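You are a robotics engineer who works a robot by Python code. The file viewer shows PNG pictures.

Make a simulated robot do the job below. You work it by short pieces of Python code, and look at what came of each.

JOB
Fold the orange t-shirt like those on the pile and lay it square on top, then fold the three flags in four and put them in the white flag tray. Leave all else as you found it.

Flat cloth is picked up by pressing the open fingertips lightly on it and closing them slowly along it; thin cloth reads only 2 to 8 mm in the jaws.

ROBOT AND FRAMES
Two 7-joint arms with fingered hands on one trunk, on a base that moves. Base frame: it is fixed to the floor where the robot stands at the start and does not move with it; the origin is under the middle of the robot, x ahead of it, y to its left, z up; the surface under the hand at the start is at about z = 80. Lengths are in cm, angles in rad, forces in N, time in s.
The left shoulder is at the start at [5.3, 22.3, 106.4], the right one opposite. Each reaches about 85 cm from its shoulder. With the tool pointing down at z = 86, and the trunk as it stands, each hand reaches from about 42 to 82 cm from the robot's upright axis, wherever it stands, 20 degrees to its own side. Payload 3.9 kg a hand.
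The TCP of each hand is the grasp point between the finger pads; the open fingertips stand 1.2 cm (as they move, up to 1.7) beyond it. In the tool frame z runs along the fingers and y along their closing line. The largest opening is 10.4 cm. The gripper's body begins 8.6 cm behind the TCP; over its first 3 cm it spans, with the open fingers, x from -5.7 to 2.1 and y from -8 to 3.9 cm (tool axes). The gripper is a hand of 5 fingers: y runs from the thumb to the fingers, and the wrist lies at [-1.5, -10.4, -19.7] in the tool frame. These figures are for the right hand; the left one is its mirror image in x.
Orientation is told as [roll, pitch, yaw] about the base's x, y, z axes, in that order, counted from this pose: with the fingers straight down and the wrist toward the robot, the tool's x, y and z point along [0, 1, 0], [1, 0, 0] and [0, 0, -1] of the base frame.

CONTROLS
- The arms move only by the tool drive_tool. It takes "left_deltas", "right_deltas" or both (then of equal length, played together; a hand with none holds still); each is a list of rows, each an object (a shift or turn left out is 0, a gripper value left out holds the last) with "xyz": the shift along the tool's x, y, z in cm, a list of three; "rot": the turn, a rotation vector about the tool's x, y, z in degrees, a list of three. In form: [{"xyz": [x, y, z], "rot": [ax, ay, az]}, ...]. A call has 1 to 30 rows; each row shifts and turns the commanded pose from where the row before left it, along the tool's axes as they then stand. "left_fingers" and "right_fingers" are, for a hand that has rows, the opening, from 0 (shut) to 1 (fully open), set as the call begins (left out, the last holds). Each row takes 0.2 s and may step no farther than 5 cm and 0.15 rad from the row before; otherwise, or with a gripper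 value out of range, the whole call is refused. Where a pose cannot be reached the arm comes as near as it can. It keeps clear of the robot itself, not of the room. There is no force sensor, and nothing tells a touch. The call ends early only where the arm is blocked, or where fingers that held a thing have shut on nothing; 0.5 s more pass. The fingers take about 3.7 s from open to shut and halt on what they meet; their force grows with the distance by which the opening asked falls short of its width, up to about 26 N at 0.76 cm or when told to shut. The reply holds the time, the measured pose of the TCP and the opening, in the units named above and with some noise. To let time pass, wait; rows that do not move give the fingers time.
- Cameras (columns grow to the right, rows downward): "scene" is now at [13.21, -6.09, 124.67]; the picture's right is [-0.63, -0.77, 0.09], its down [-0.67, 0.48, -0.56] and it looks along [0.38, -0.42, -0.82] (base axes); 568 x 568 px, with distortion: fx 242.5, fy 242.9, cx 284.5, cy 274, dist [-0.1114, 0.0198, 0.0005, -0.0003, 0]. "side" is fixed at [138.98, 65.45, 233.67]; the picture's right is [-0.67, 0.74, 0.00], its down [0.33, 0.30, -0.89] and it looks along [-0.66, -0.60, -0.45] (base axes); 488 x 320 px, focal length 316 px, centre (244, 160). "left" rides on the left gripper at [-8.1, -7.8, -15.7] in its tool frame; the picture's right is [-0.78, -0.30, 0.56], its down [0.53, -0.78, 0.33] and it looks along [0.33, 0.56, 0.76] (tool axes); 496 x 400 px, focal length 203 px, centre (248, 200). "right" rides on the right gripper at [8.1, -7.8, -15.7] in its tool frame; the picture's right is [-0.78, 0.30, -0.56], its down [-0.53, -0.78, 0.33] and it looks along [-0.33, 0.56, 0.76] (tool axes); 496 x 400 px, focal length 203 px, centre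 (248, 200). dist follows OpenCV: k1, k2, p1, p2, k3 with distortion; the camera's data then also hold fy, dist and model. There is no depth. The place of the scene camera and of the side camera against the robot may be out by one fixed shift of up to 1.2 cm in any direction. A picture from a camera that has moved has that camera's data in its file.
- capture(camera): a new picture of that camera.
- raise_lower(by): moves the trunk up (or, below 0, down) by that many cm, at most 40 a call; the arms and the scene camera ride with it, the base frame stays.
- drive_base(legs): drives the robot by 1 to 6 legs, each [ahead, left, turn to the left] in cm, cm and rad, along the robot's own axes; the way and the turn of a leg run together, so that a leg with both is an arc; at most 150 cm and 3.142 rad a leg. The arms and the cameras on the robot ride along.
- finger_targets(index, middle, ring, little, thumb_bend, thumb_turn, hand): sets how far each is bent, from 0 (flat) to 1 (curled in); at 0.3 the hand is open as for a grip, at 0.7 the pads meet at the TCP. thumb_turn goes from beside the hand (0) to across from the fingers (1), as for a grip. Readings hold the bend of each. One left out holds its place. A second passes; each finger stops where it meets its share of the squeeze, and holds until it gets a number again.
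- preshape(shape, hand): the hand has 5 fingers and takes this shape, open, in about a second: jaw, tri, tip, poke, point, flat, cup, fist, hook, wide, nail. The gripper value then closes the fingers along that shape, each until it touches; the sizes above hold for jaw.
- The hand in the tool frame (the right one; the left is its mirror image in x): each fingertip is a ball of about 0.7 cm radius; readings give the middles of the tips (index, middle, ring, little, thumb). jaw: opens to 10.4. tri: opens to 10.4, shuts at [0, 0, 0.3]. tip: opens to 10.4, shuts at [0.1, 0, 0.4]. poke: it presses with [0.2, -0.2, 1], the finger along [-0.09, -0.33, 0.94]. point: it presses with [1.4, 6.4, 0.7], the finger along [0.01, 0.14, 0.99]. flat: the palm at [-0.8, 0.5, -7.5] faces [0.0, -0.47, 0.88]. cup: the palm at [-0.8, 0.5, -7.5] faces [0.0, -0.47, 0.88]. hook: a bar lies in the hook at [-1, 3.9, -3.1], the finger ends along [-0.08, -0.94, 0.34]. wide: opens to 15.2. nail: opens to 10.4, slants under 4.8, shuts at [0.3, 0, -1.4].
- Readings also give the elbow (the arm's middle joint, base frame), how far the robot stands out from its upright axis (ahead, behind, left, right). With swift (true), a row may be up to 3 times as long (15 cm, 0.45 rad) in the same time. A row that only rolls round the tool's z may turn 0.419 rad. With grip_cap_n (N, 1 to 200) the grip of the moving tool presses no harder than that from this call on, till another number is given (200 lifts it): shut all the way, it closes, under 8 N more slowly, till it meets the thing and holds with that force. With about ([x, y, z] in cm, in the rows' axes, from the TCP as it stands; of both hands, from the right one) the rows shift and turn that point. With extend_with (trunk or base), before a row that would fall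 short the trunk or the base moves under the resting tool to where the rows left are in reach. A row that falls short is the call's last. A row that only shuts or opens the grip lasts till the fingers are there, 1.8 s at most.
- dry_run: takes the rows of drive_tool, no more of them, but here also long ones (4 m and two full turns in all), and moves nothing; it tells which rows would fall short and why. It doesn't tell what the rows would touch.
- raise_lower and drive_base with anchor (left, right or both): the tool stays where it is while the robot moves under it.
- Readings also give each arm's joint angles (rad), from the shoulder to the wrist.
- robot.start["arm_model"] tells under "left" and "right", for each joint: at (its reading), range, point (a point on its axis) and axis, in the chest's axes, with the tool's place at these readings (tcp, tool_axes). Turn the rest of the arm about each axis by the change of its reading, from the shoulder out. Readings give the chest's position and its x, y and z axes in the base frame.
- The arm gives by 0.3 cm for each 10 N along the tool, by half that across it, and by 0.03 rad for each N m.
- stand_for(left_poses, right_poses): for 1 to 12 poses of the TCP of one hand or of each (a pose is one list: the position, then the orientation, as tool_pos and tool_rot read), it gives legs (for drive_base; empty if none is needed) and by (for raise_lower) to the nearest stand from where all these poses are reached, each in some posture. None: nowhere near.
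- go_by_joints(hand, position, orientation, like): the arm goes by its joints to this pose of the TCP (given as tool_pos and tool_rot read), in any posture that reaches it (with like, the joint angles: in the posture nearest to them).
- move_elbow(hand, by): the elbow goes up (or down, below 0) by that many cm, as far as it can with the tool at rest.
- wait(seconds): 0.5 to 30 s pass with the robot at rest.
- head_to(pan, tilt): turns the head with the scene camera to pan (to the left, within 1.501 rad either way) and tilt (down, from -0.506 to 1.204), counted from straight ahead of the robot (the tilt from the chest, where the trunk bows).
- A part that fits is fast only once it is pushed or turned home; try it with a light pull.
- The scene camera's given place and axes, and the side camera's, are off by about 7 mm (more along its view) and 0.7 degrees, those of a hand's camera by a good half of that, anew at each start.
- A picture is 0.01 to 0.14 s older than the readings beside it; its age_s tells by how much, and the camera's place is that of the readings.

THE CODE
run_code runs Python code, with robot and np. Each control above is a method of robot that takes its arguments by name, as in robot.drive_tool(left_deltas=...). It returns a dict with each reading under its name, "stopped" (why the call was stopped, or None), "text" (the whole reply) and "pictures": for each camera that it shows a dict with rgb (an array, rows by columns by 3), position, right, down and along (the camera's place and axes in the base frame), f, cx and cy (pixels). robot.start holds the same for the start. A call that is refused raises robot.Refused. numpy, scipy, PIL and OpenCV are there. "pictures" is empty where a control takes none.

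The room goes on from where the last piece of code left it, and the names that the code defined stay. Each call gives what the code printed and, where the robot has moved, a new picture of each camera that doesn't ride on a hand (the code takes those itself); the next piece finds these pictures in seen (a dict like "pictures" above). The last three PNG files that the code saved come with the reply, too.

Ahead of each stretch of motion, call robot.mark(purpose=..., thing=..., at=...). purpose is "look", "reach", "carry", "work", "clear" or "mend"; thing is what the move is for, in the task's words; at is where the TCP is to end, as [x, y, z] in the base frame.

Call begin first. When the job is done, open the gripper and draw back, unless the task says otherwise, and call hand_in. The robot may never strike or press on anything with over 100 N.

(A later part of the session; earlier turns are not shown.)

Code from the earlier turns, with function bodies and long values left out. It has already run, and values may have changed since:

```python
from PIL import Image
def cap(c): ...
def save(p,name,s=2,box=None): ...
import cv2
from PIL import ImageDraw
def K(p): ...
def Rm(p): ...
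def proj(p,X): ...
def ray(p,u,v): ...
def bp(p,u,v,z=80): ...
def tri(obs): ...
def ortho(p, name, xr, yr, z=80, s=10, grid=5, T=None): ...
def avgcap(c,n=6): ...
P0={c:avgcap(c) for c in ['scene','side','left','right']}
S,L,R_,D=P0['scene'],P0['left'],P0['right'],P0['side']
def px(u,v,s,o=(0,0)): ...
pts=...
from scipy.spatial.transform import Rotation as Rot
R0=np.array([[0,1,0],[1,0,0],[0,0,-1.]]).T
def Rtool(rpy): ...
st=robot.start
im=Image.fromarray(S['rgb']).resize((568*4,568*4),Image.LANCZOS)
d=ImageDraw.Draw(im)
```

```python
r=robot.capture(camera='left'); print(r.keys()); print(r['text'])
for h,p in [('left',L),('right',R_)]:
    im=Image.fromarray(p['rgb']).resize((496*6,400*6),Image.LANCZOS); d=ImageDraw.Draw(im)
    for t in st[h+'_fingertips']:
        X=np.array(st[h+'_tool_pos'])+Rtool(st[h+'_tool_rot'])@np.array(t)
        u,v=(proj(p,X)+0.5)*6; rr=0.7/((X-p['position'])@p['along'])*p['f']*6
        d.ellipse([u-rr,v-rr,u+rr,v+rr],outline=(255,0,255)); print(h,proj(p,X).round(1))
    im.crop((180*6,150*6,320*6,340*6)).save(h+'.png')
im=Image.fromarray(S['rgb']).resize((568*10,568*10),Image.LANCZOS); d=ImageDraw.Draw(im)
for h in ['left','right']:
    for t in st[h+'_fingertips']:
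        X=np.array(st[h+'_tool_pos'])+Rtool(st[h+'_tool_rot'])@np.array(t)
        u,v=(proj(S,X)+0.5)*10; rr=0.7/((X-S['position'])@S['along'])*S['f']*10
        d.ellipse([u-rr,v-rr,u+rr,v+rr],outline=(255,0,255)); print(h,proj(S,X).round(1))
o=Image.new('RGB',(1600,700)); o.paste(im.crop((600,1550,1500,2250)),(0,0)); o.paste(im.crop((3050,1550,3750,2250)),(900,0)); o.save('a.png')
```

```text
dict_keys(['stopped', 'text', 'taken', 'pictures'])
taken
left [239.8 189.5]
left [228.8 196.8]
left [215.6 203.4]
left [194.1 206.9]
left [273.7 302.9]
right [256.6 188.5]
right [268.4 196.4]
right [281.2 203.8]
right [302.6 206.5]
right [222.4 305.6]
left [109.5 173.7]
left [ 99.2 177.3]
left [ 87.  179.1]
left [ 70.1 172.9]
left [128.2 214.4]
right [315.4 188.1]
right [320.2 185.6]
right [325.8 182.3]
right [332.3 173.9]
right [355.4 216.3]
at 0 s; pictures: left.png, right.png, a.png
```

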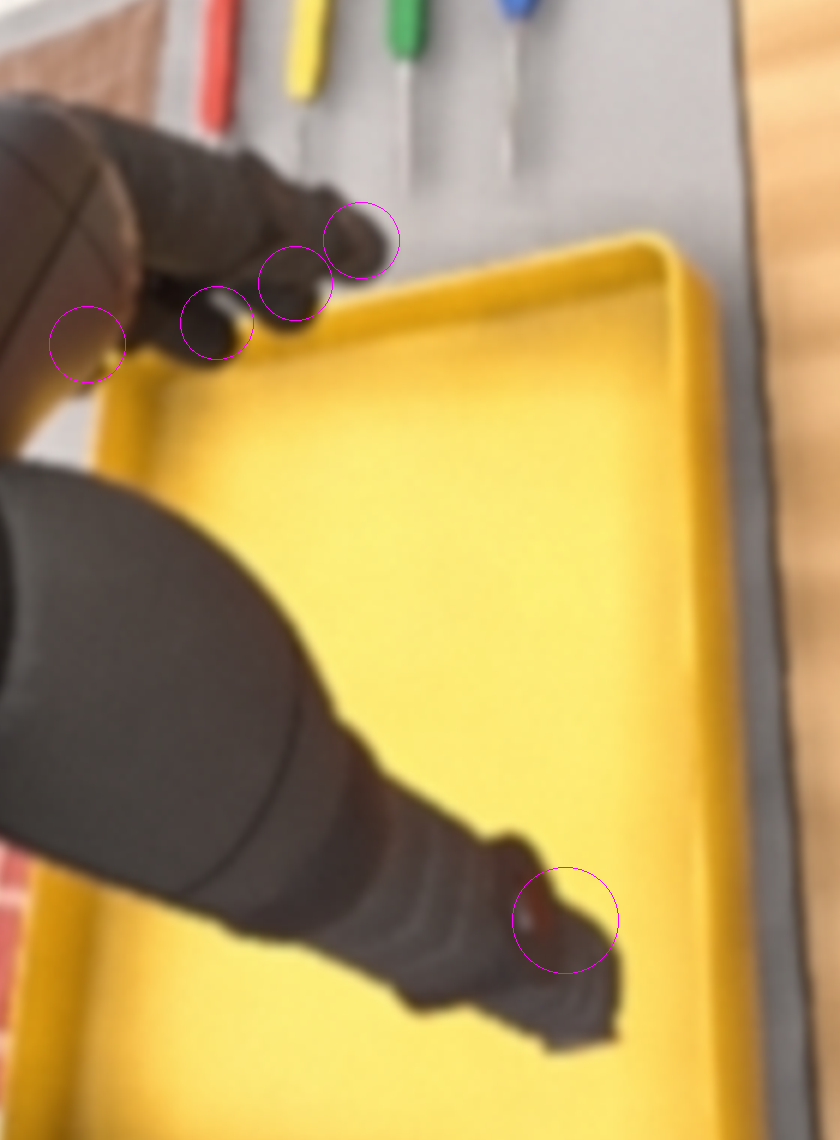

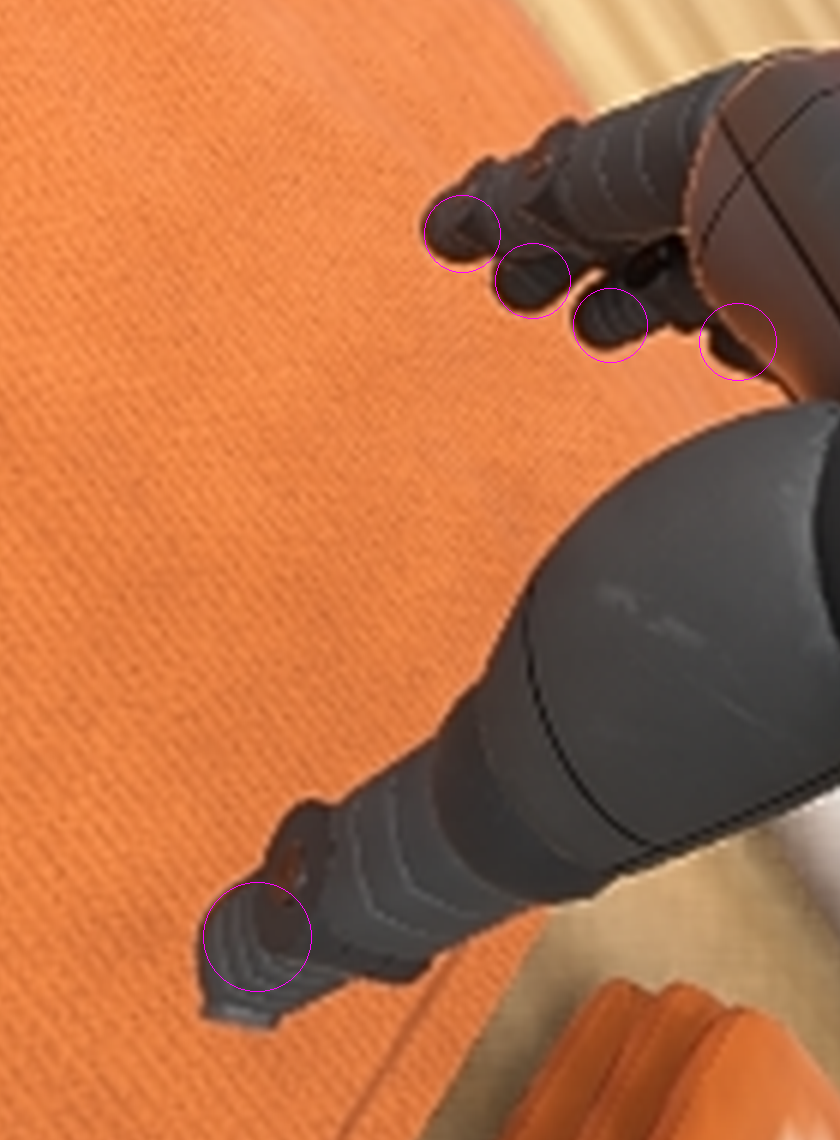

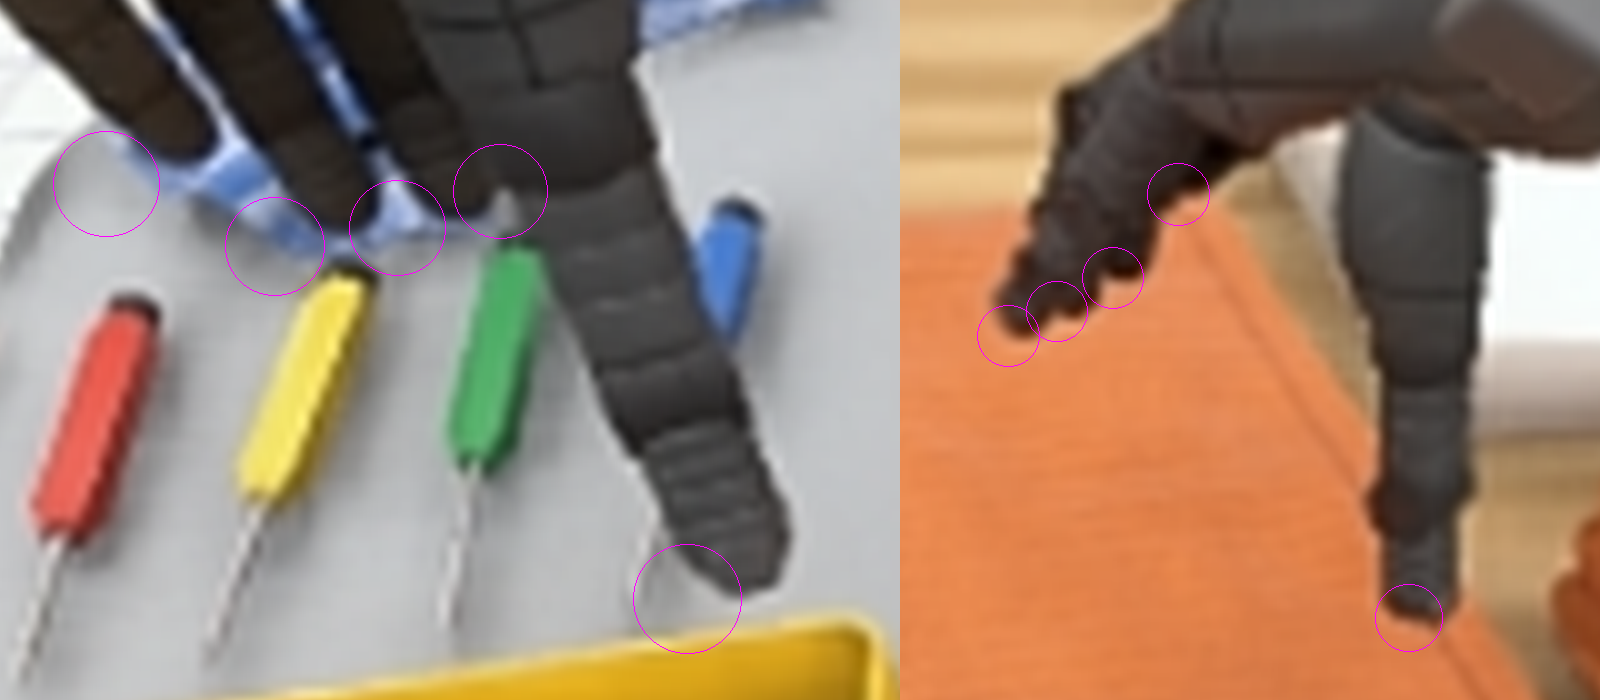

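```python
def montage(items,name,r=12,s=8,cols=7):
    n=len(items); W=2*r*s; rows=(n+cols-1)//cols
    o=Image.new('RGB',(cols*W,rows*W))
    for i,(lab,p,u,v) in enumerate(items):
        g=(np.arange(W)+0.5)/s-r
        U,V=np.meshgrid(u+g,v+g)
        im=Image.fromarray(cv2.remap(p['rgb'],U.astype(np.float32),V.astype(np.float32),cv2.INTER_CUBIC))
        d=ImageDraw.Draw(im); c=W/2
        for a,b in [((c-20,c),(c-6,c)),((c+6,c),(c+20,c)),((c,c-20),(c,c-6)),((c,c+6),(c,c+20))]: d.line([a,b],fill=(0,0,255))
        d.text((2,2),lab,fill=(0,0,0)); d.rectangle([0,0,W-1,W-1],outline=(0,0,0))
        o.paste(im,((i%cols)*W,(i//cols)*W))
    o.save(name)
cams={'S':S,'L':L,'R':R_,'D':D}
ob={
'fsl':{'S':px(622,432,2.5),'L':px(906,116,2),'R':px(503,219,2)},
'farm':{'S':px(617,452,2.5),'L':px(899,160,2),'R':px(477,219,2),'D':px(663,822,6,(80,170))},
'fcol':{'S':px(439,544,2.5),'L':px(650,357,2),'R':px(207,24,2)},
'ncol':{'S':px(437,629,2.5),'L':px(665,478,2)},
'foot':{'S':px(421,403,2.5),'L':px(607,162,2),'R':px(436,32,2)},
'fsh':{'S':px(477,482,2.5),'L':px(686,259,2),'R':px(352,78,2)},
'nsh':{'S':px(489,709,2.5),'L':px(743,607,2)},
'fst':{'S':px(545,412,2.5),'L':px(751,128,2),'R':px(476,128,2)},
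'nhem':{'S':px(396,968,8,(340,140)),'D':px(903,508,6,(80,170))},
'fhem':{'S':px(839,440,2.5),'D':px(592,607,6,(80,170))},
'nsl':{'S':px(713,737,2.5),'D':px(1143,715,6,(80,170))},
'rBL':{'S':px(427,349,2.5),'L':px(608,103,2)},
'rBR':{'S':px(617,342,2.5),'R':px(597,168,2)},
'gBL':{'S':px(638,338,2.5),'R':px(614,188,2)},
}
montage([(k+' '+c,cams[c],*uv) for k,o in ob.items() for c,uv in o.items()],'a.png')
```

```text
at 0 s; pictures: a.png
```

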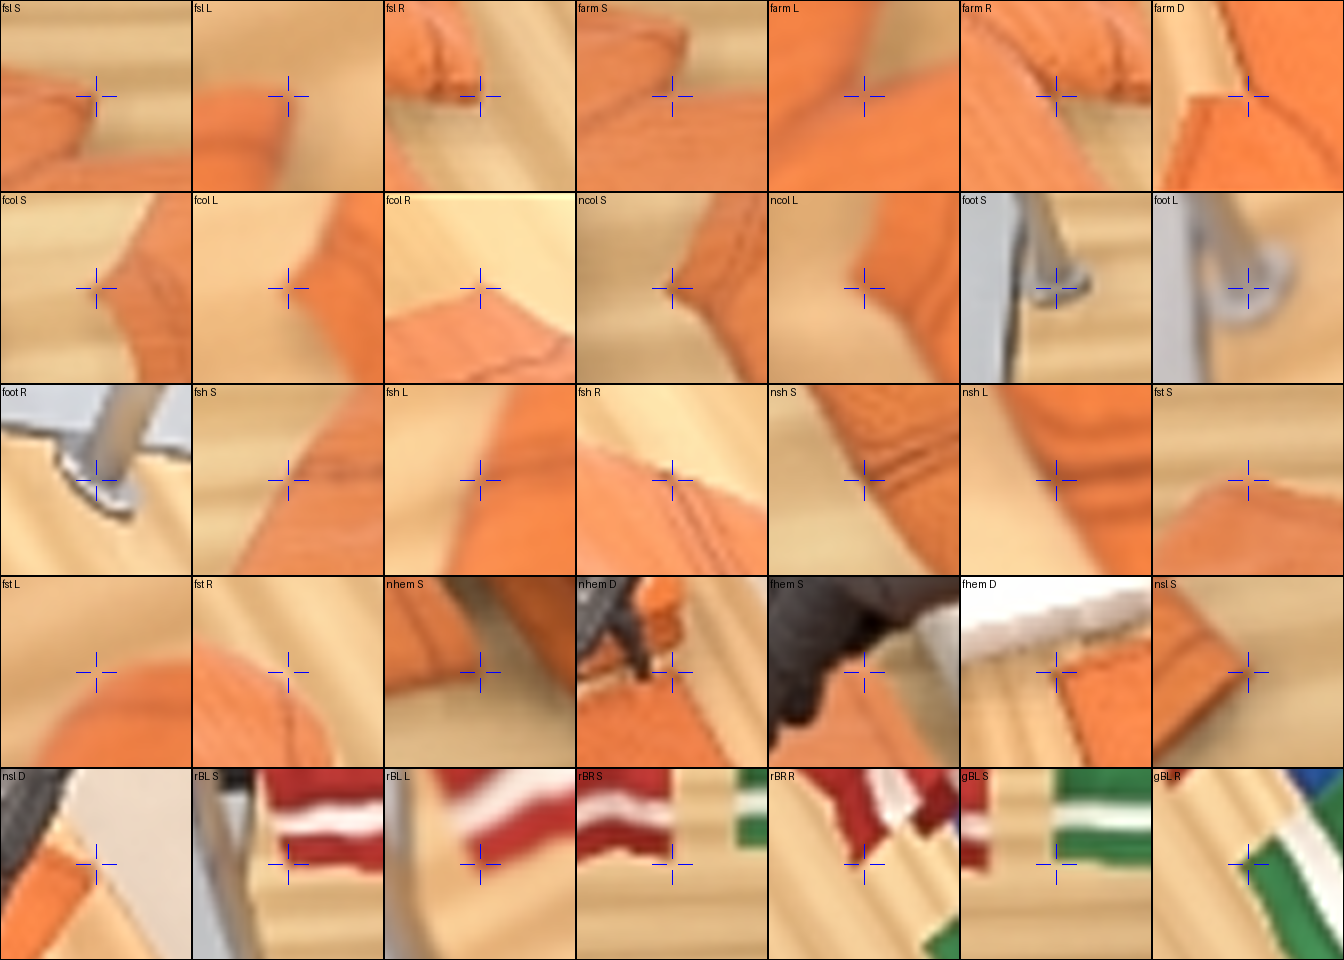

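```python
from scipy.optimize import least_squares
def adj(k,c,du,dv): ob[k][c]=(ob[k][c][0]+du/8,ob[k][c][1]+dv/8)
adj('fsl','S',0,3);adj('fsl','L',4,-6);adj('fsl','R',2,4)
adj('farm','S',-6,0);adj('farm','L',-14,2);adj('farm','R',-2,-2);adj('farm','D',2,-2)
adj('ncol','L',-14,-8);adj('ncol','S',-4,0);adj('fcol','R',2,-3);adj('fcol','L',-4,0)
adj('foot','S',2,-3);adj('foot','L',2,-3);adj('foot','R',2,0)
adj('fsh','S',2,-2);adj('fsh','L',0,-4);adj('nsh','S',6,2);adj('nsh','L',2,4)
adj('nhem','S',4,0);adj('fhem','S',3,-18)
ob['fsl']['D']=px(620,824,6,(80,170))
del ob['fst']; del ob['nsl']
ob['nst']={'S':px(607,833,2.5),'D':px(1143,717,6,(80,170))}
adj('rBL','S',0,2);adj('rBR','S',-2,-4);adj('rBR','R',-6,2);adj('gBL','R',-6,0)
plane=['fsl','farm','fcol','ncol','fsh','nsh','nhem','fhem','nst']
def corr(p,q):
    # q: shift and turn in the camera's own axes
    R=Rm(p); o=dict(p); o['position']=np.array(p['position'])+R.T@q[:3]
    R2=Rot.from_rotvec(q[3:]).as_matrix()@R
    o['right'],o['down'],o['along']=R2; return o
tipn={'left':np.array([[-0.6,5.87,0.33],[1.07,5.9,0.39],[2.77,5.95,0.0],[4.3,5.73,-1.87],[0,-5.92,0.21]])}
tipn['right']=tipn['left']*[-1,1,1]
def tipw(h,i): return np.array(st[h+'_tool_pos'])+Rtool(st[h+'_tool_rot'])@tipn[h][i]
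known=[('L',tipw('left',i),px(u,v,6,(180,150))) for i,u,v in [(0,350,245),(1,283,297),(2,203,330),(4,565,965)]]
known+=[('R',tipw('right',i),px(u,v,6,(180,150))) for i,u,v in [(0,460,227),(1,532,275),(2,608,313),(4,252,940)]]
known+=[('S',tipw('left',i),px(u,v,10,(60,155))) for i,u,v in [(3,170,118),(2,330,185),(1,448,168),(4,735,535)]]
known+=[('S',tipw('right',i),px(u-900,v,10,(305,155))) for i,u,v in [(0,1022,305),(1,1070,290),(2,1122,255),(4,1420,585)]]
names=list(ob); cn=list(cams)
sig={'S':[.45,.45,.7,.009,.009,.009],'D':[.6,.6,.8,.009,.009,.009],'L':[.25,.25,.35,.005,.005,.005],'R':[.25,.25,.35,.005,.005,.005]}
def res(x):
    Q={c:x[6*i:6*i+6] for i,c in enumerate(cn)}; C={c:corr(cams[c],Q[c]) for c in cn}
    zt=x[24]; X=x[25:].reshape(-1,3); r=[]
    for c in cn: r+=list(Q[c]/sig[c])
    for k,Xk in zip(names,X):
        for c,uv in ob[k].items(): r+=list((proj(C[c],Xk)-uv)/0.6)
        if k in plane: r.append((Xk[2]-zt)/0.1)
    for c,Xk,uv in known: r+=list((proj(C[c],Xk)-uv)/1.2)
    return np.array(r)
x0=np.r_[np.zeros(24),80.3,np.concatenate([tri([(cams[c],*uv) for c,uv in ob[k].items()])[0] for k in names])]
sol=least_squares(res,x0,loss='soft_l1'); x=sol.x
cov=np.linalg.inv(sol.jac.T@sol.jac)
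print('cost',sol.cost,'z',x[24],np.sqrt(cov[24,24]))
CAL={c:x[6*i:6*i+6] for i,c in enumerate(cn)}
for c in cn: print(c,CAL[c].round(3))
for k,Xk in zip(names,x[25:].reshape(-1,3)): print(k,Xk.round(1))
print(np.round(res(x)[24:],1))
```

```text
cost 17.89364599430982 z 80.6590792206886 0.23533298805258082
S [ 0.068  1.123 -0.502 -0.004  0.006  0.007]
L [ 0.071 -0.231  0.628  0.004 -0.002 -0.003]
R [-0.021  0.086  0.375  0.002 -0.006 -0.005]
D [ 0.154 -0.048  0.097 -0.006 -0.009 -0.004]
fsl [ 69.  -42.   80.7]
farm [ 66.1 -39.1  80.6]
fcol [ 62.7 -15.2  80.7]
ncol [ 52.5 -10.6  80.7]
foot [ 89.3 -24.4  80.5]
fsh [ 70.  -23.3  80.6]
nsh [ 41.8 -10.8  80.7]
nhem [ 21.1 -51.2  80.7]
fhem [ 54.2 -65.9  80.7]
rBL [ 88.6 -26.7  87.1]
rBR [ 77.6 -46.9  87.4]
gBL [ 76.6 -49.5  87.6]
nst [ 27.2 -12.6  80.7]
[ 0.2 -0.5 -0.4  0.5  0.9  0.6  0.5 -0.5  0.2 -0.   0.1  0.6 -1.5 -2.7
 -1.3  0.4  0.2 -1.1 -1.7  0.3  0.1  0.7  0.6  0.3  0.6 -0.   0.1  0.
 -0.   0.  -0.3 -0.3  0.3  0.9  0.7 -0.1  0.4 -1.   0.  -0.1 -0.4 -0.1
 -0.3  0.6 -0.  -0.3  0.   0.  -0.1 -0.1  0.2 -0.3 -0.1 -0.2  0.7 -0.7
 -0.4  0.2  0.2 -0.  -0.1  0.  -0.1  0.3  0.2 -0.1  0.  -0.1 -0.1  0.
  0.2  0.2 -0.3  1.1  0.2  0.2 -0.5  0.2 -0.8 -0.   0.2 -0.1 -0.2 -0.2
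 -0.2 -0.8  0.1 -0.1  0.2  0.2  0.2 -0.   0.5 -0.1  0.3  0.   0.5 -0.2
 -0.3  0.2  0.2  0.3 -0.2  0.3 -0.3 -0.2 -0. ]
at 0 s; pictures: none, as the robot has not moved
```

```python
CN={'scene':'S','left':'L','right':'R','side':'D'}
def C(c,n=3): return corr(avgcap(c,n),CAL[CN[c]])
Sc,Lc,Rc,Dc=[corr(cams[c],CAL[c]) for c in 'SLRD']
a=bp(Sc,*px(391,888,2.5),80.3); b=bp(Sc,*px(1050,743,2.5),80.3); c_=bp(Sc,*px(412,400,2.5),80.3)
print(a,b,c_,np.arctan2(-(a-b)[0],(a-b)[1]),np.arctan2((c_-a)[1],(c_-a)[0]))
TH=-0.42
RT=Rot.from_euler('z',TH).as_matrix()
def W(p): return np.asarray(p,float)@RT.T      # table -> base
def Tb(p): return np.asarray(p,float)@RT       # base -> table
def orthoT(p,name,ur=(25,100),vr=(-75,20),z=80.5,s=13,grid=5): return ortho(p,name,ur,vr,z,s,grid,T=W)
orthoT(Sc,'a.png'); orthoT(Dc,'b.png',z=80.5); orthoT(Sc,'c.png',(25,70),(-75,-25),z=87,s=20)
for k,Xk in zip(names,x[25:].reshape(-1,3)): print(k,Tb(Xk).round(1))
print('leg foot',Tb(bp(Sc,*px(560,998,2.5),0)),'fender',[Tb(bp(Sc,u,v,18)).round(0) for u,v in [(270,394),(230,403),(197,445),(190,480),(296,398)]])
```

```text
[32.88930458  2.14127904 80.3       ] [ 10.24732237 -49.09121514  80.3       ] [ 90.66832513 -23.65133887  80.3       ] -0.4161358433354544 -0.41985704459356044
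fsl [ 80.1 -10.2  80.7]
farm [76.3 -8.7 80.6]
fcol [63.5 11.7 80.7]
ncol [52.2 11.7 80.7]
foot [91.4 14.1 80.5]
fsh [73.4  7.3 80.6]
nsh [42.6  7.2 80.7]
nhem [ 40.2 -38.1  80.7]
fhem [ 76.3 -38.1  80.7]
rBL [91.7 11.8 87.1]
rBR [ 90.  -11.2  87.4]
gBL [ 90.1 -14.   87.6]
nst [29.9 -0.4 80.7]
leg foot [30.47736848 12.85626945  0.        ] fender [array([26., -7., 18.]), array([26.,  9., 18.]), array([14., 23., 18.]), array([ 4., 27., 18.]), array([ 22., -17.,  18.])]
at 0 s; pictures: a.png, b.png, c.png
```

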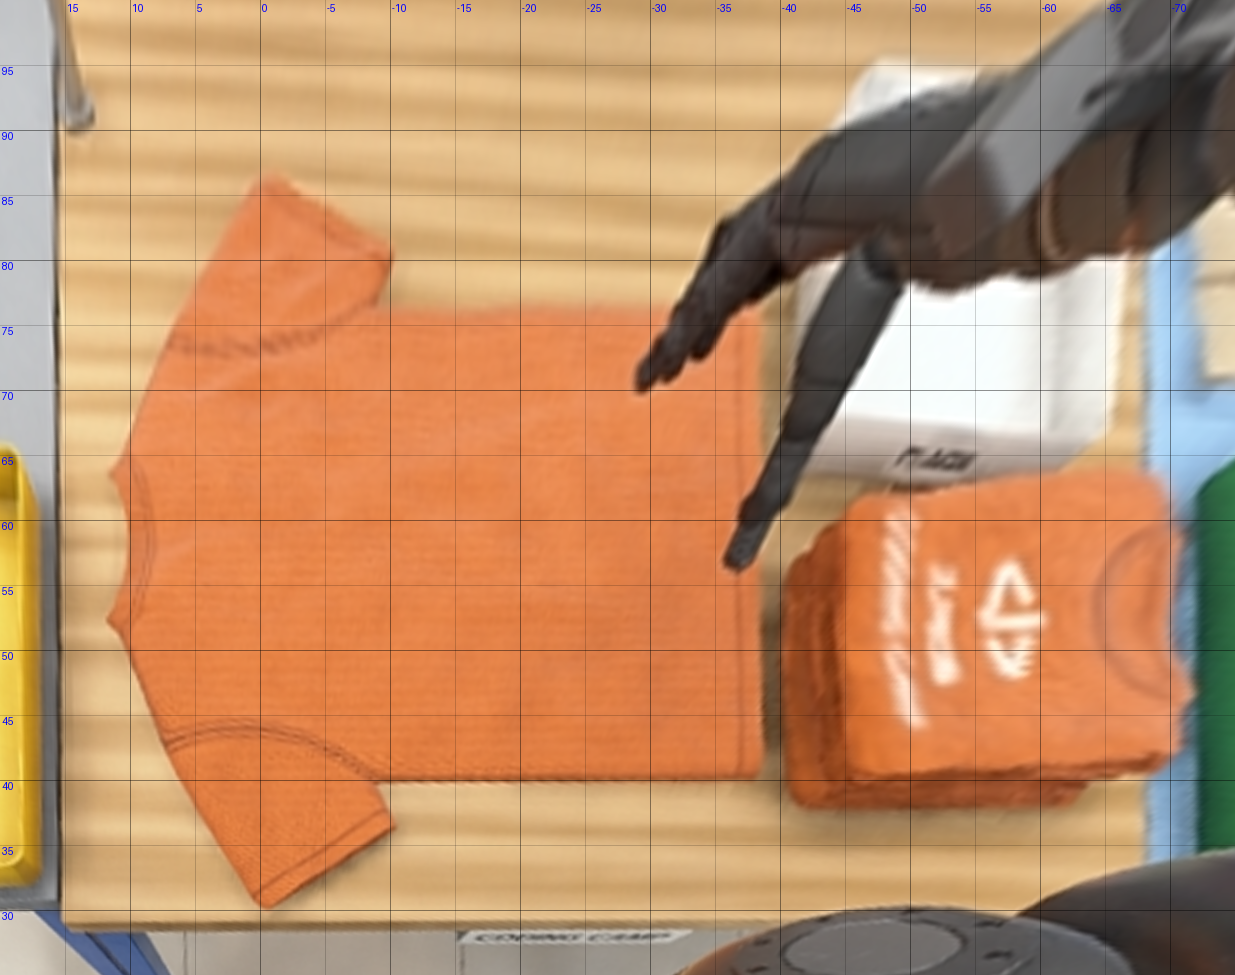

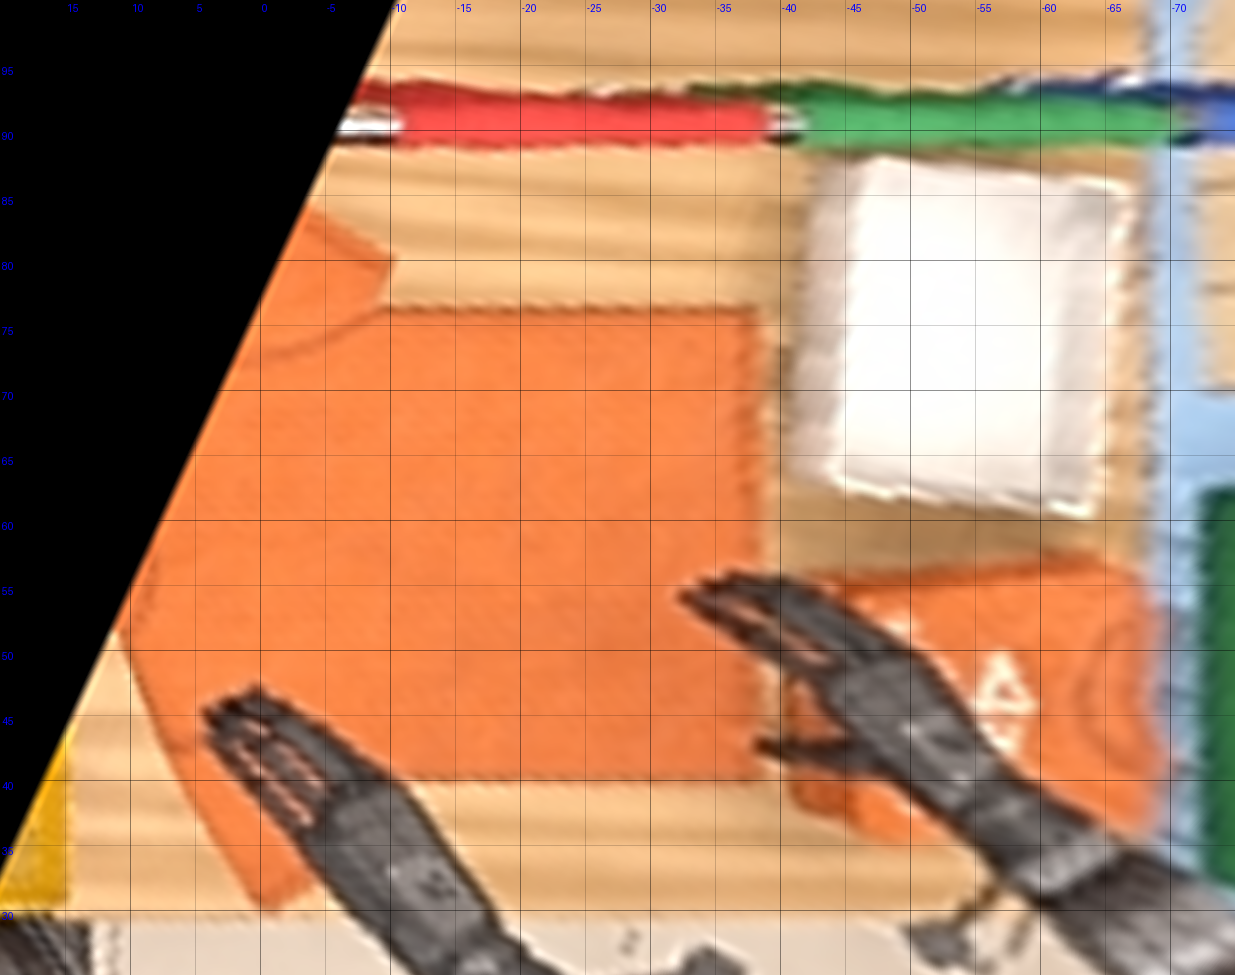

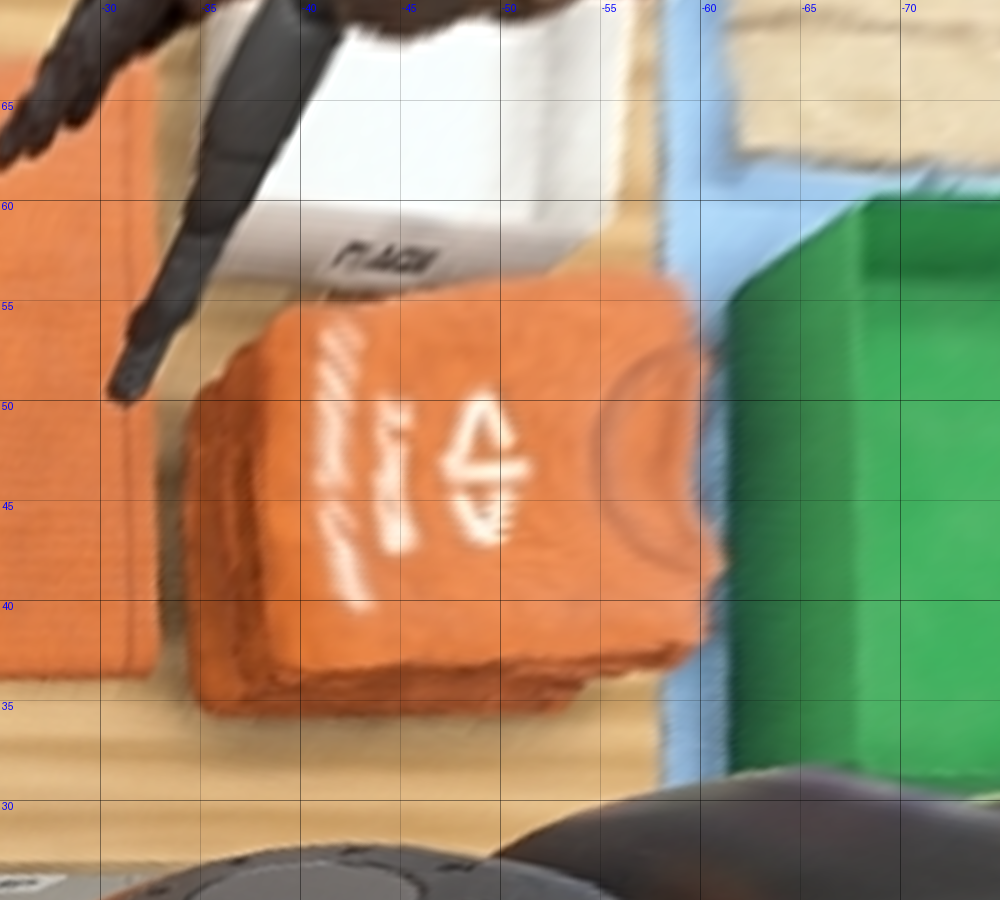

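```python
AM=robot.start['arm_model']
def fk(h,q,full=False):
    m=AM[h]; R=np.eye(3); t=np.zeros(3); P=[];A=[]
    for i in range(7):
        a=np.array(m['axis'][i]);a=a/np.linalg.norm(a);p=np.array(m['point'][i])
        P.append(R@p+t);A.append(R@a)
        Ri=Rot.from_rotvec(a*(q[i]-m['at'][i])).as_matrix()
        t=R@(p-Ri@p)+t; R=R@Ri
    pos=R@np.array(m['tcp'])+t; Rt=R@np.array(m['tool_axes']).T
    return (pos,Rt,np.array(P),np.array(A)) if full else (pos,Rt)
def ik(h,pos,Rt,q0,it=60,mg=0.08):
    q=np.array(q0,float); lo,hi=np.array(AM[h]['range']).T; lo=lo+mg;hi=hi-mg
    for k in range(it):
        p,R,P,A=fk(h,q,True)
        e=np.r_[(pos-p)/30,Rot.from_matrix(Rt@R.T).as_rotvec()]
        if np.linalg.norm(e)<1e-3: break
        J=np.r_[np.cross(A,p-P).T/30,A.T]
        free=np.ones(7)
        for _ in range(3):
            Jf=J*free; dq=Jf.T@np.linalg.solve(Jf@Jf.T+2e-3*np.eye(6),e)
            bad=((q+dq>hi)&(q>=hi-1e-6))|((q+dq<lo)&(q<=lo+1e-6))
            if not bad.any(): break
            free[bad]=0
        n=np.abs(dq).max(); q=np.clip(q+dq*min(1,0.3/max(n,1e-9)),lo,hi)
    return q,np.linalg.norm(e[:3])*30,np.linalg.norm(e[3:])
def RT_(yaw=0,pitch=0,roll=0):
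    # table-frame tool axes; degrees. pitch>0: fingertips point back toward the wrist side (about the hand's own x)
    return Rot.from_euler('xyz',np.radians([roll,pitch,yaw])).as_matrix()@R0
CH0=np.array(st['chest position']); CA0=np.array(st['chest axes']).T
def tochest(base,p,R,dz=0):
    Rb=Rot.from_euler('z',base[2]).as_matrix()
    pl=Rb.T@(np.array(p,float)-[base[0],base[1],0])
    return CA0.T@(pl-CH0-[0,0,dz]),CA0.T@Rb.T@R
def chk(h,base,path,dz=0,q0=None,verbose=False):
    q=np.array(AM[h]['at']) if q0 is None else q0; worst=0
    for p,R in path:
        q,e,er=ik(h,*tochest(base,p,R,dz),q); worst=max(worst,e+30*er)
        if verbose:
            P=fk(h,q,True)[2]; print(h,np.round(p,0),q.round(2),round(e,1),round(er,2),'elbow',(CA0@P[3]+CH0+[0,0,dz]).round(0))
    return round(worst,1)
print(RT_(0,30)[:,2])
nearL=[([33,-2,82],RT_(0,0)),([48,-2,96],RT_(0,15)),([64,-2,83],RT_(0,30))]
nearR=[([42,-34,82],RT_(0,0)),([48,-34,88],RT_(0,15)),([55,-34,83],RT_(0,30))]
farL=[([84,-2,82],RT_(0,0)),([68,-2,96],RT_(0,-15)),([52,-2,83],RT_(0,-30))]
farR=[([75,-34,82],RT_(0,0)),([68,-34,88],RT_(0,-15)),([61,-34,83],RT_(0,-30))]
for v0 in [-10,-15,-20]:
  for u0 in [-10,-6,-2,2,6,10]:
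    print(v0,u0,[chk(h,(u0,v0,0),p) for h,p in [('left',nearL),('right',nearR),('left',farL),('right',farR)]],[chk(h,(u0,v0,0),p,dz=10) for h,p in [('left',nearL),('right',nearR),('left',farL),('right',farR)]])
chk('left',(-4,-15,0),nearL,verbose=True);chk('right',(-4,-15,0),nearR,verbose=True)
def rpy(Rb): return Rot.from_matrix(Rb@R0.T).as_euler('xyz')
def pose6(p,R): return list(map(float,np.r_[W(p),rpy(RT@R)]))
print(robot.stand_for(left_poses=[pose6(*a) for a in nearL],right_poses=[pose6(*a) for a in nearR])['text'])
print(robot.stand_for(left_poses=[pose6(*a) for a in nearL+farL],right_poses=[pose6(*a) for a in nearR+farR])['text'])
```

```text
[-0.5        0.        -0.8660254]
-10 -10 [np.float64(8.3), np.float64(0.0), np.float64(27.1), np.float64(20.8)] [np.float64(9.3), np.float64(0.0), np.float64(22.1), np.float64(13.5)]
-10 -6 [np.float64(14.4), np.float64(0.0), np.float64(31.7), np.float64(16.6)] [np.float64(5.3), np.float64(0.0), np.float64(25.5), np.float64(18.0)]
-10 -2 [np.float64(2.5), np.float64(0.0), np.float64(36.6), np.float64(12.5)] [np.float64(0.8), np.float64(0.0), np.float64(30.0), np.float64(0.0)]
-10 2 [np.float64(6.1), np.float64(0.9), np.float64(41.3), np.float64(8.5)] [np.float64(1.2), np.float64(0.0), np.float64(34.6), np.float64(0.0)]
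-10 6 [np.float64(9.4), np.float64(5.5), np.float64(46.1), np.float64(4.5)] [np.float64(3.9), np.float64(0.6), np.float64(38.0), np.float64(0.0)]
-10 10 [np.float64(11.9), np.float64(10.0), np.float64(1.1), np.float64(0.8)] [np.float64(6.0), np.float64(4.3), np.float64(0.0), np.float64(0.0)]
-15 -10 [np.float64(7.5), np.float64(12.6), np.float64(29.0), np.float64(22.9)] [np.float64(8.5), np.float64(0.0), np.float64(22.7), np.float64(13.2)]
-15 -6 [np.float64(3.3), np.float64(8.9), np.float64(33.9), np.float64(18.9)] [np.float64(4.3), np.float64(0.0), np.float64(27.9), np.float64(19.8)]
-15 -2 [np.float64(5.2), np.float64(0.0), np.float64(38.6), np.float64(15.0)] [np.float64(0.3), np.float64(0.0), np.float64(32.9), np.float64(0.0)]
-15 2 [np.float64(9.4), np.float64(1.1), np.float64(43.1), np.float64(11.2)] [np.float64(3.8), np.float64(0.0), np.float64(36.8), np.float64(0.0)]
-15 6 [np.float64(13.3), np.float64(5.7), np.float64(0.0), np.float64(7.6)] [np.float64(6.8), np.float64(0.7), np.float64(39.9), np.float64(0.0)]
-15 10 [np.float64(16.5), np.float64(10.3), np.float64(3.7), np.float64(4.1)] [np.float64(9.3), np.float64(4.5), np.float64(0.0), np.float64(0.0)]
-20 -10 [np.float64(7.1), np.float64(15.7), np.float64(29.9), np.float64(26.0)] [np.float64(8.1), np.float64(0.0), np.float64(21.6), np.float64(9.2)]
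-20 -6 [np.float64(11.8), np.float64(12.2), np.float64(35.1), np.float64(21.7)] [np.float64(3.8), np.float64(0.0), np.float64(23.9), np.float64(15.8)]
-20 -2 [np.float64(6.7), np.float64(8.9), np.float64(40.1), np.float64(18.0)] [np.float64(1.6), np.float64(0.0), np.float64(33.6), np.float64(0.3)]
-20 2 [np.float64(11.3), np.float64(0.1), np.float64(44.9), np.float64(14.4)] [np.float64(5.2), np.float64(0.0), np.float64(38.3), np.float64(0.0)]
-20 6 [np.float64(15.8), np.float64(4.5), np.float64(0.9), np.float64(11.1)] [np.float64(8.2), np.float64(0.0), np.float64(41.4), np.float64(0.0)]
-20 10 [np.float64(20.1), np.float64(8.9), np.float64(4.6), np.float64(7.9)] [np.float64(10.3), np.float64(3.3), np.float64(0.0), np.float64(0.0)]
left [33 -2 82] [ 1.48  0.78 -1.52  2.43  0.76 -1.67  1.6 ] 1.9 0.04 elbow [ 29.  44. 101.]
left [48 -2 96] [ 1.8   0.62 -1.32  1.73  1.34 -1.68  1.06] 0.0 0.0 elbow [ 33.  40. 109.]
left [64 -2 83] [ 1.69 -0.05 -1.4   0.15  1.37 -1.43  0.2 ] 1.1 0.04 elbow [ 38.  19. 106.]
right [ 42 -34  82] [ 0.82  0.76 -0.68  2.26  0.59 -1.71  0.92] 0.0 0.0 elbow [ 22. -44.  88.]
right [ 48 -34  88] [ 1.17  0.58 -0.67  1.82  0.86 -1.92  0.75] 0.0 0.0 elbow [ 30. -39.  93.]
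right [ 55 -34  83] [ 1.31  0.38 -0.78  1.18  0.87 -1.84  0.5 ] 0.0 0.0 elbow [ 34. -33.  95.]
legs: [[7.5, -22.5, 0.0], [0.0, 0.0, -0.524]]
by: 20.0
legs: None
by: None
at 0 s; pictures: scene, side
```

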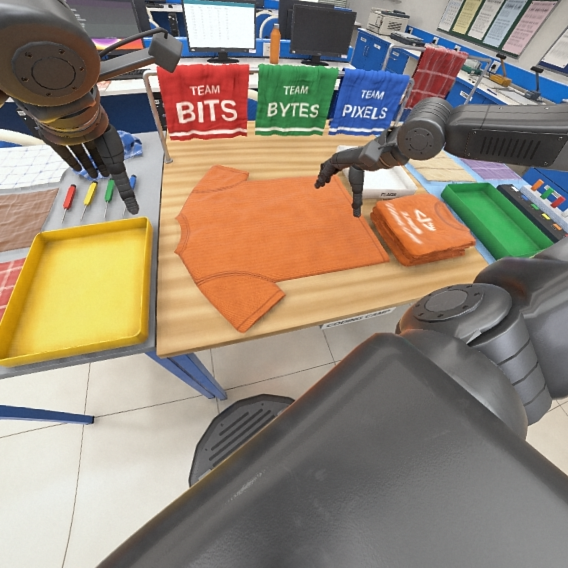

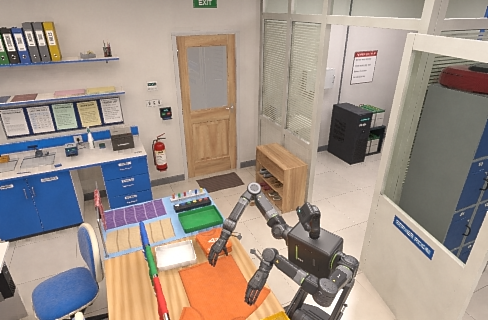

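```python
SEEDS={'left':[np.array(a) for a in [[1.48,.78,-1.52,2.2,.76,-1.6,1.6],[1.69,.1,-1.4,.6,1.37,-1.43,.2],[1.0,.5,-.7,1.5,.8,-1.5,.7],[.69,1.5,-.7,2.0,1.3,-.8,.4],[1.2,.3,-.3,1.,.3,-1.5,.2]]]}
SEEDS['right']=SEEDS['left']
def best(h,base,p,R,dz):
    out=[]
    for s_ in SEEDS[h]:
        q,e,er=ik(h,*tochest(base,p,R,dz),s_,mg=0.05)
        out.append((e+30*er,q))
        if out[-1][0]<0.1: break
    return min(out,key=lambda a:a[0])
def chk2(h,base,path,dz): return float(round(max(best(h,base,p,R,dz)[0] for p,R in path),1))
for dz in [12,20]:
  for v0 in [-12,-18]:
    for u0 in [-5,-2,1,4,7,10,13]:
        print(dz,v0,u0,[chk2(h,(u0,v0,0),p,dz) for h,p in [('left',nearL),('right',nearR),('left',farL),('right',farR)]])
```

```text
12 -12 -5 [3.9, 0.0, 14.6, 3.9]
12 -12 -2 [0.8, 0.0, 11.3, 0.5]
12 -12 1 [0.0, 0.0, 8.0, 0.0]
12 -12 4 [1.1, 0.0, 4.9, 0.0]
12 -12 7 [3.0, 0.0, 1.5, 0.0]
12 -12 10 [4.5, 1.8, 0.0, 0.0]
12 -12 13 [5.5, 4.0, 0.0, 0.0]
12 -18 -5 [3.1, 0.0, 13.9, 4.1]
12 -18 -2 [0.0, 0.0, 10.6, 0.7]
12 -18 1 [1.2, 0.0, 7.3, 0.0]
12 -18 4 [3.5, 0.0, 4.1, 0.0]
12 -18 7 [5.3, 0.0, 0.7, 0.0]
12 -18 10 [7.0, 1.2, 0.0, 0.0]
12 -18 13 [8.5, 3.4, 0.0, 0.0]
20 -12 -5 [6.2, 0.0, 17.2, 6.8]
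20 -12 -2 [3.1, 0.0, 14.0, 3.6]
20 -12 1 [0.1, 0.0, 10.9, 0.2]
20 -12 4 [0.0, 0.0, 7.7, 0.0]
20 -12 7 [0.0, 0.0, 4.6, 0.0]
20 -12 10 [0.0, 0.0, 1.3, 0.0]
20 -12 13 [0.0, 0.0, 0.0, 0.0]
20 -18 -5 [5.4, 0.0, 16.5, 7.0]
20 -18 -2 [2.3, 0.0, 13.3, 3.8]
20 -18 1 [0.0, 0.0, 10.1, 0.4]
20 -18 4 [0.0, 0.0, 6.9, 0.0]
20 -18 7 [0.0, 0.0, 3.8, 0.0]
20 -18 10 [0.0, 0.0, 0.4, 0.0]
20 -18 13 [0.0, 0.0, 0.0, 0.0]
at 0 s; pictures: none, as the robot has not moved
```

```python
ST=dict(robot.start)
def upd(r,show=True):
    for k,v in r.items():
        if k not in('pictures',): ST[k]=v
    if r.get('stopped'): print('STOPPED',r['stopped'])
    if show: state()
    return r
def cur(h): return Tb(ST[h+'_tool_pos']),RT.T@Rtool(ST[h+'_tool_rot'])
def ypr(R): 
    e=np.degrees(rpy(R)); return e[::-1].round(1)
def basepose():
    x_,y_,a=ST['robot x, y, heading']; p=Tb([x_,y_,0]); return np.array([p[0],p[1],a-TH])
def state():
    for h in['left','right']:
        p,R=cur(h); print(h,p.round(2),'ypr',ypr(R),'open',ST[h+'_opening'],'q',np.round(ST[h+'_joint angles'],2),'elbow',Tb(ST[h+'_elbow']).round(0))
    print('base',basepose().round(3),'chest',Tb(ST['chest position']).round(1),'bow',ST['chest axes'][0][2],'travel',ST['trunk travel left (down, up)'],'t',ST['clock'])
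def leg_to(u,v,a=0):
    b=basepose(); th=a-b[2]; d=Rot.from_euler('z',-b[2]).as_matrix()[:2,:2]@np.array([u-b[0],v-b[1]])
    if abs(th)>1e-3: d=np.linalg.solve(np.array([[np.sin(th),np.cos(th)-1],[1-np.cos(th),np.sin(th)]])/th,d)
    return [float(d[0]),float(d[1]),float(th)]
def mark(purpose,thing,p): robot.mark(purpose=purpose,thing=thing,at=[float(round(a,1)) for a in W(p)])
mark('reach','orange t-shirt',[33,-2,82])
upd(robot.raise_lower(by=15))
lg=leg_to(1.0,-16); print(lg)
upd(robot.drive_base(legs=[lg]))
mark('look','orange t-shirt',cur('left')[0])
upd(robot.head_to(pan=-0.1,tilt=0.8),False)
print(ST['text'])
```

```text
left [ 48.32  14.3  116.56] ypr [24.1 -0.1  0. ] open 10.37 q [ 1.53  0.02 -1.05  1.5   0.79 -1.9   1.16] elbow [ 22.  33. 122.]
right [ 52.39 -25.66 106.17] ypr [24.1 -0.1 -0.1] open 10.37 q [ 0.57  1.88 -0.63  2.1   1.5  -0.8   0.47] elbow [ 20. -50. 131.]
base [0.005 0.013 0.422] chest [ -2.2  -1.3 122.4] bow -0.0123 travel [-33.7, 5.4] t 2.5
[-2.398649629161238, -15.984792559600457, -0.422]
left [ 50.85 -22.98 116.66] ypr [-0.2 -0.1 -0.1] open 10.37 q [ 1.53  0.02 -1.05  1.5   0.79 -1.9   1.16] elbow [ 35.   5. 122.]
right [ 38.04 -61.14 106.3 ] ypr [-0.3 -0.1 -0.1] open 10.37 q [ 0.57  1.88 -0.63  2.1   1.5  -0.8   0.46] elbow [ -1. -70. 131.]
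base [ 9.9500e-01 -1.6257e+01 -8.0000e-03] chest [ -1.7 -16.4 122.4] bow -0.0123 travel [-33.8, 5.4] t 5.0
clock: 6.3
left_tool_pos: [37.02, -41.8, 116.65]
left_tool_rot: [0.0, -0.002, -0.424]
left_opening: 10.37
left_shape: jaw
left_bend: [0.3, 0.3, 0.3, 0.3, 0.3, 0.97]
left_fingertips: [[-0.6, 5.76, 0.32], [1.04, 5.9, 0.39], [2.76, 5.96, 0.03], [4.33, 5.76, -1.85], [-0.03, -5.84, 0.22]]
left_joint angles: [1.534, 0.019, -1.052, 1.503, 0.792, -1.901, 1.157]
left_elbow: [34.1, -9.9, 121.8]
right_tool_pos: [9.77, -71.41, 106.26]
right_tool_rot: [0.0, -0.002, -0.426]
right_opening: 10.37
right_shape: jaw
right_bend: [0.3, 0.3, 0.3, 0.3, 0.3, 0.97]
right_fingertips: [[0.65, 5.85, 0.35], [-1.08, 5.96, 0.38], [-2.73, 5.84, -0.03], [-4.26, 5.74, -1.86], [0.03, -5.96, 0.21]]
right_joint angles: [0.574, 1.885, -0.632, 2.096, 1.501, -0.799, 0.463]
right_elbow: [-29.9, -63.3, 130.9]
trunk travel left (down, up): [-33.8, 5.4]
robot x, y, heading: [-5.71, -15.24, -0.428]
stands out: [58.0, 34.0, 28.0, 61.0]
chest position: [-8.23, -14.35, 122.36]
chest axes: [[0.9109, -0.4125, -0.0123], [0.4126, 0.9109, 0.0024], [0.0102, -0.0072, 0.9999]]
head pan, tilt: [-0.099, 0.801]
at 6 s; pictures: scene, side
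```

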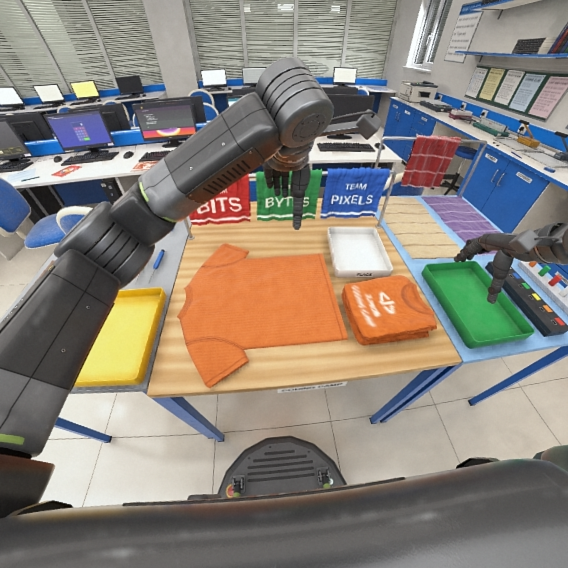

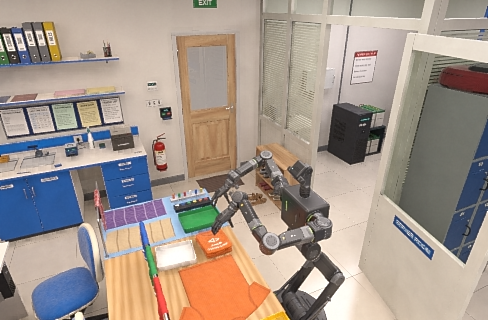

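```python
P1={c:avgcap(c,4) for c in ['scene','side','left','right']}
S1,D1,L1,R1=[corr(P1[c],CAL[CN[c]]) for c in ['scene','side','left','right']]
print(Tb(S1['position']))
orthoT(S1,'a.png'); save(R1,'b.png',2.5); save(L1,'c.png',2.5)
```

```text
[  8.82569917 -17.45487905 141.65255794]
at 6 s; pictures: a.png, b.png, c.png
```

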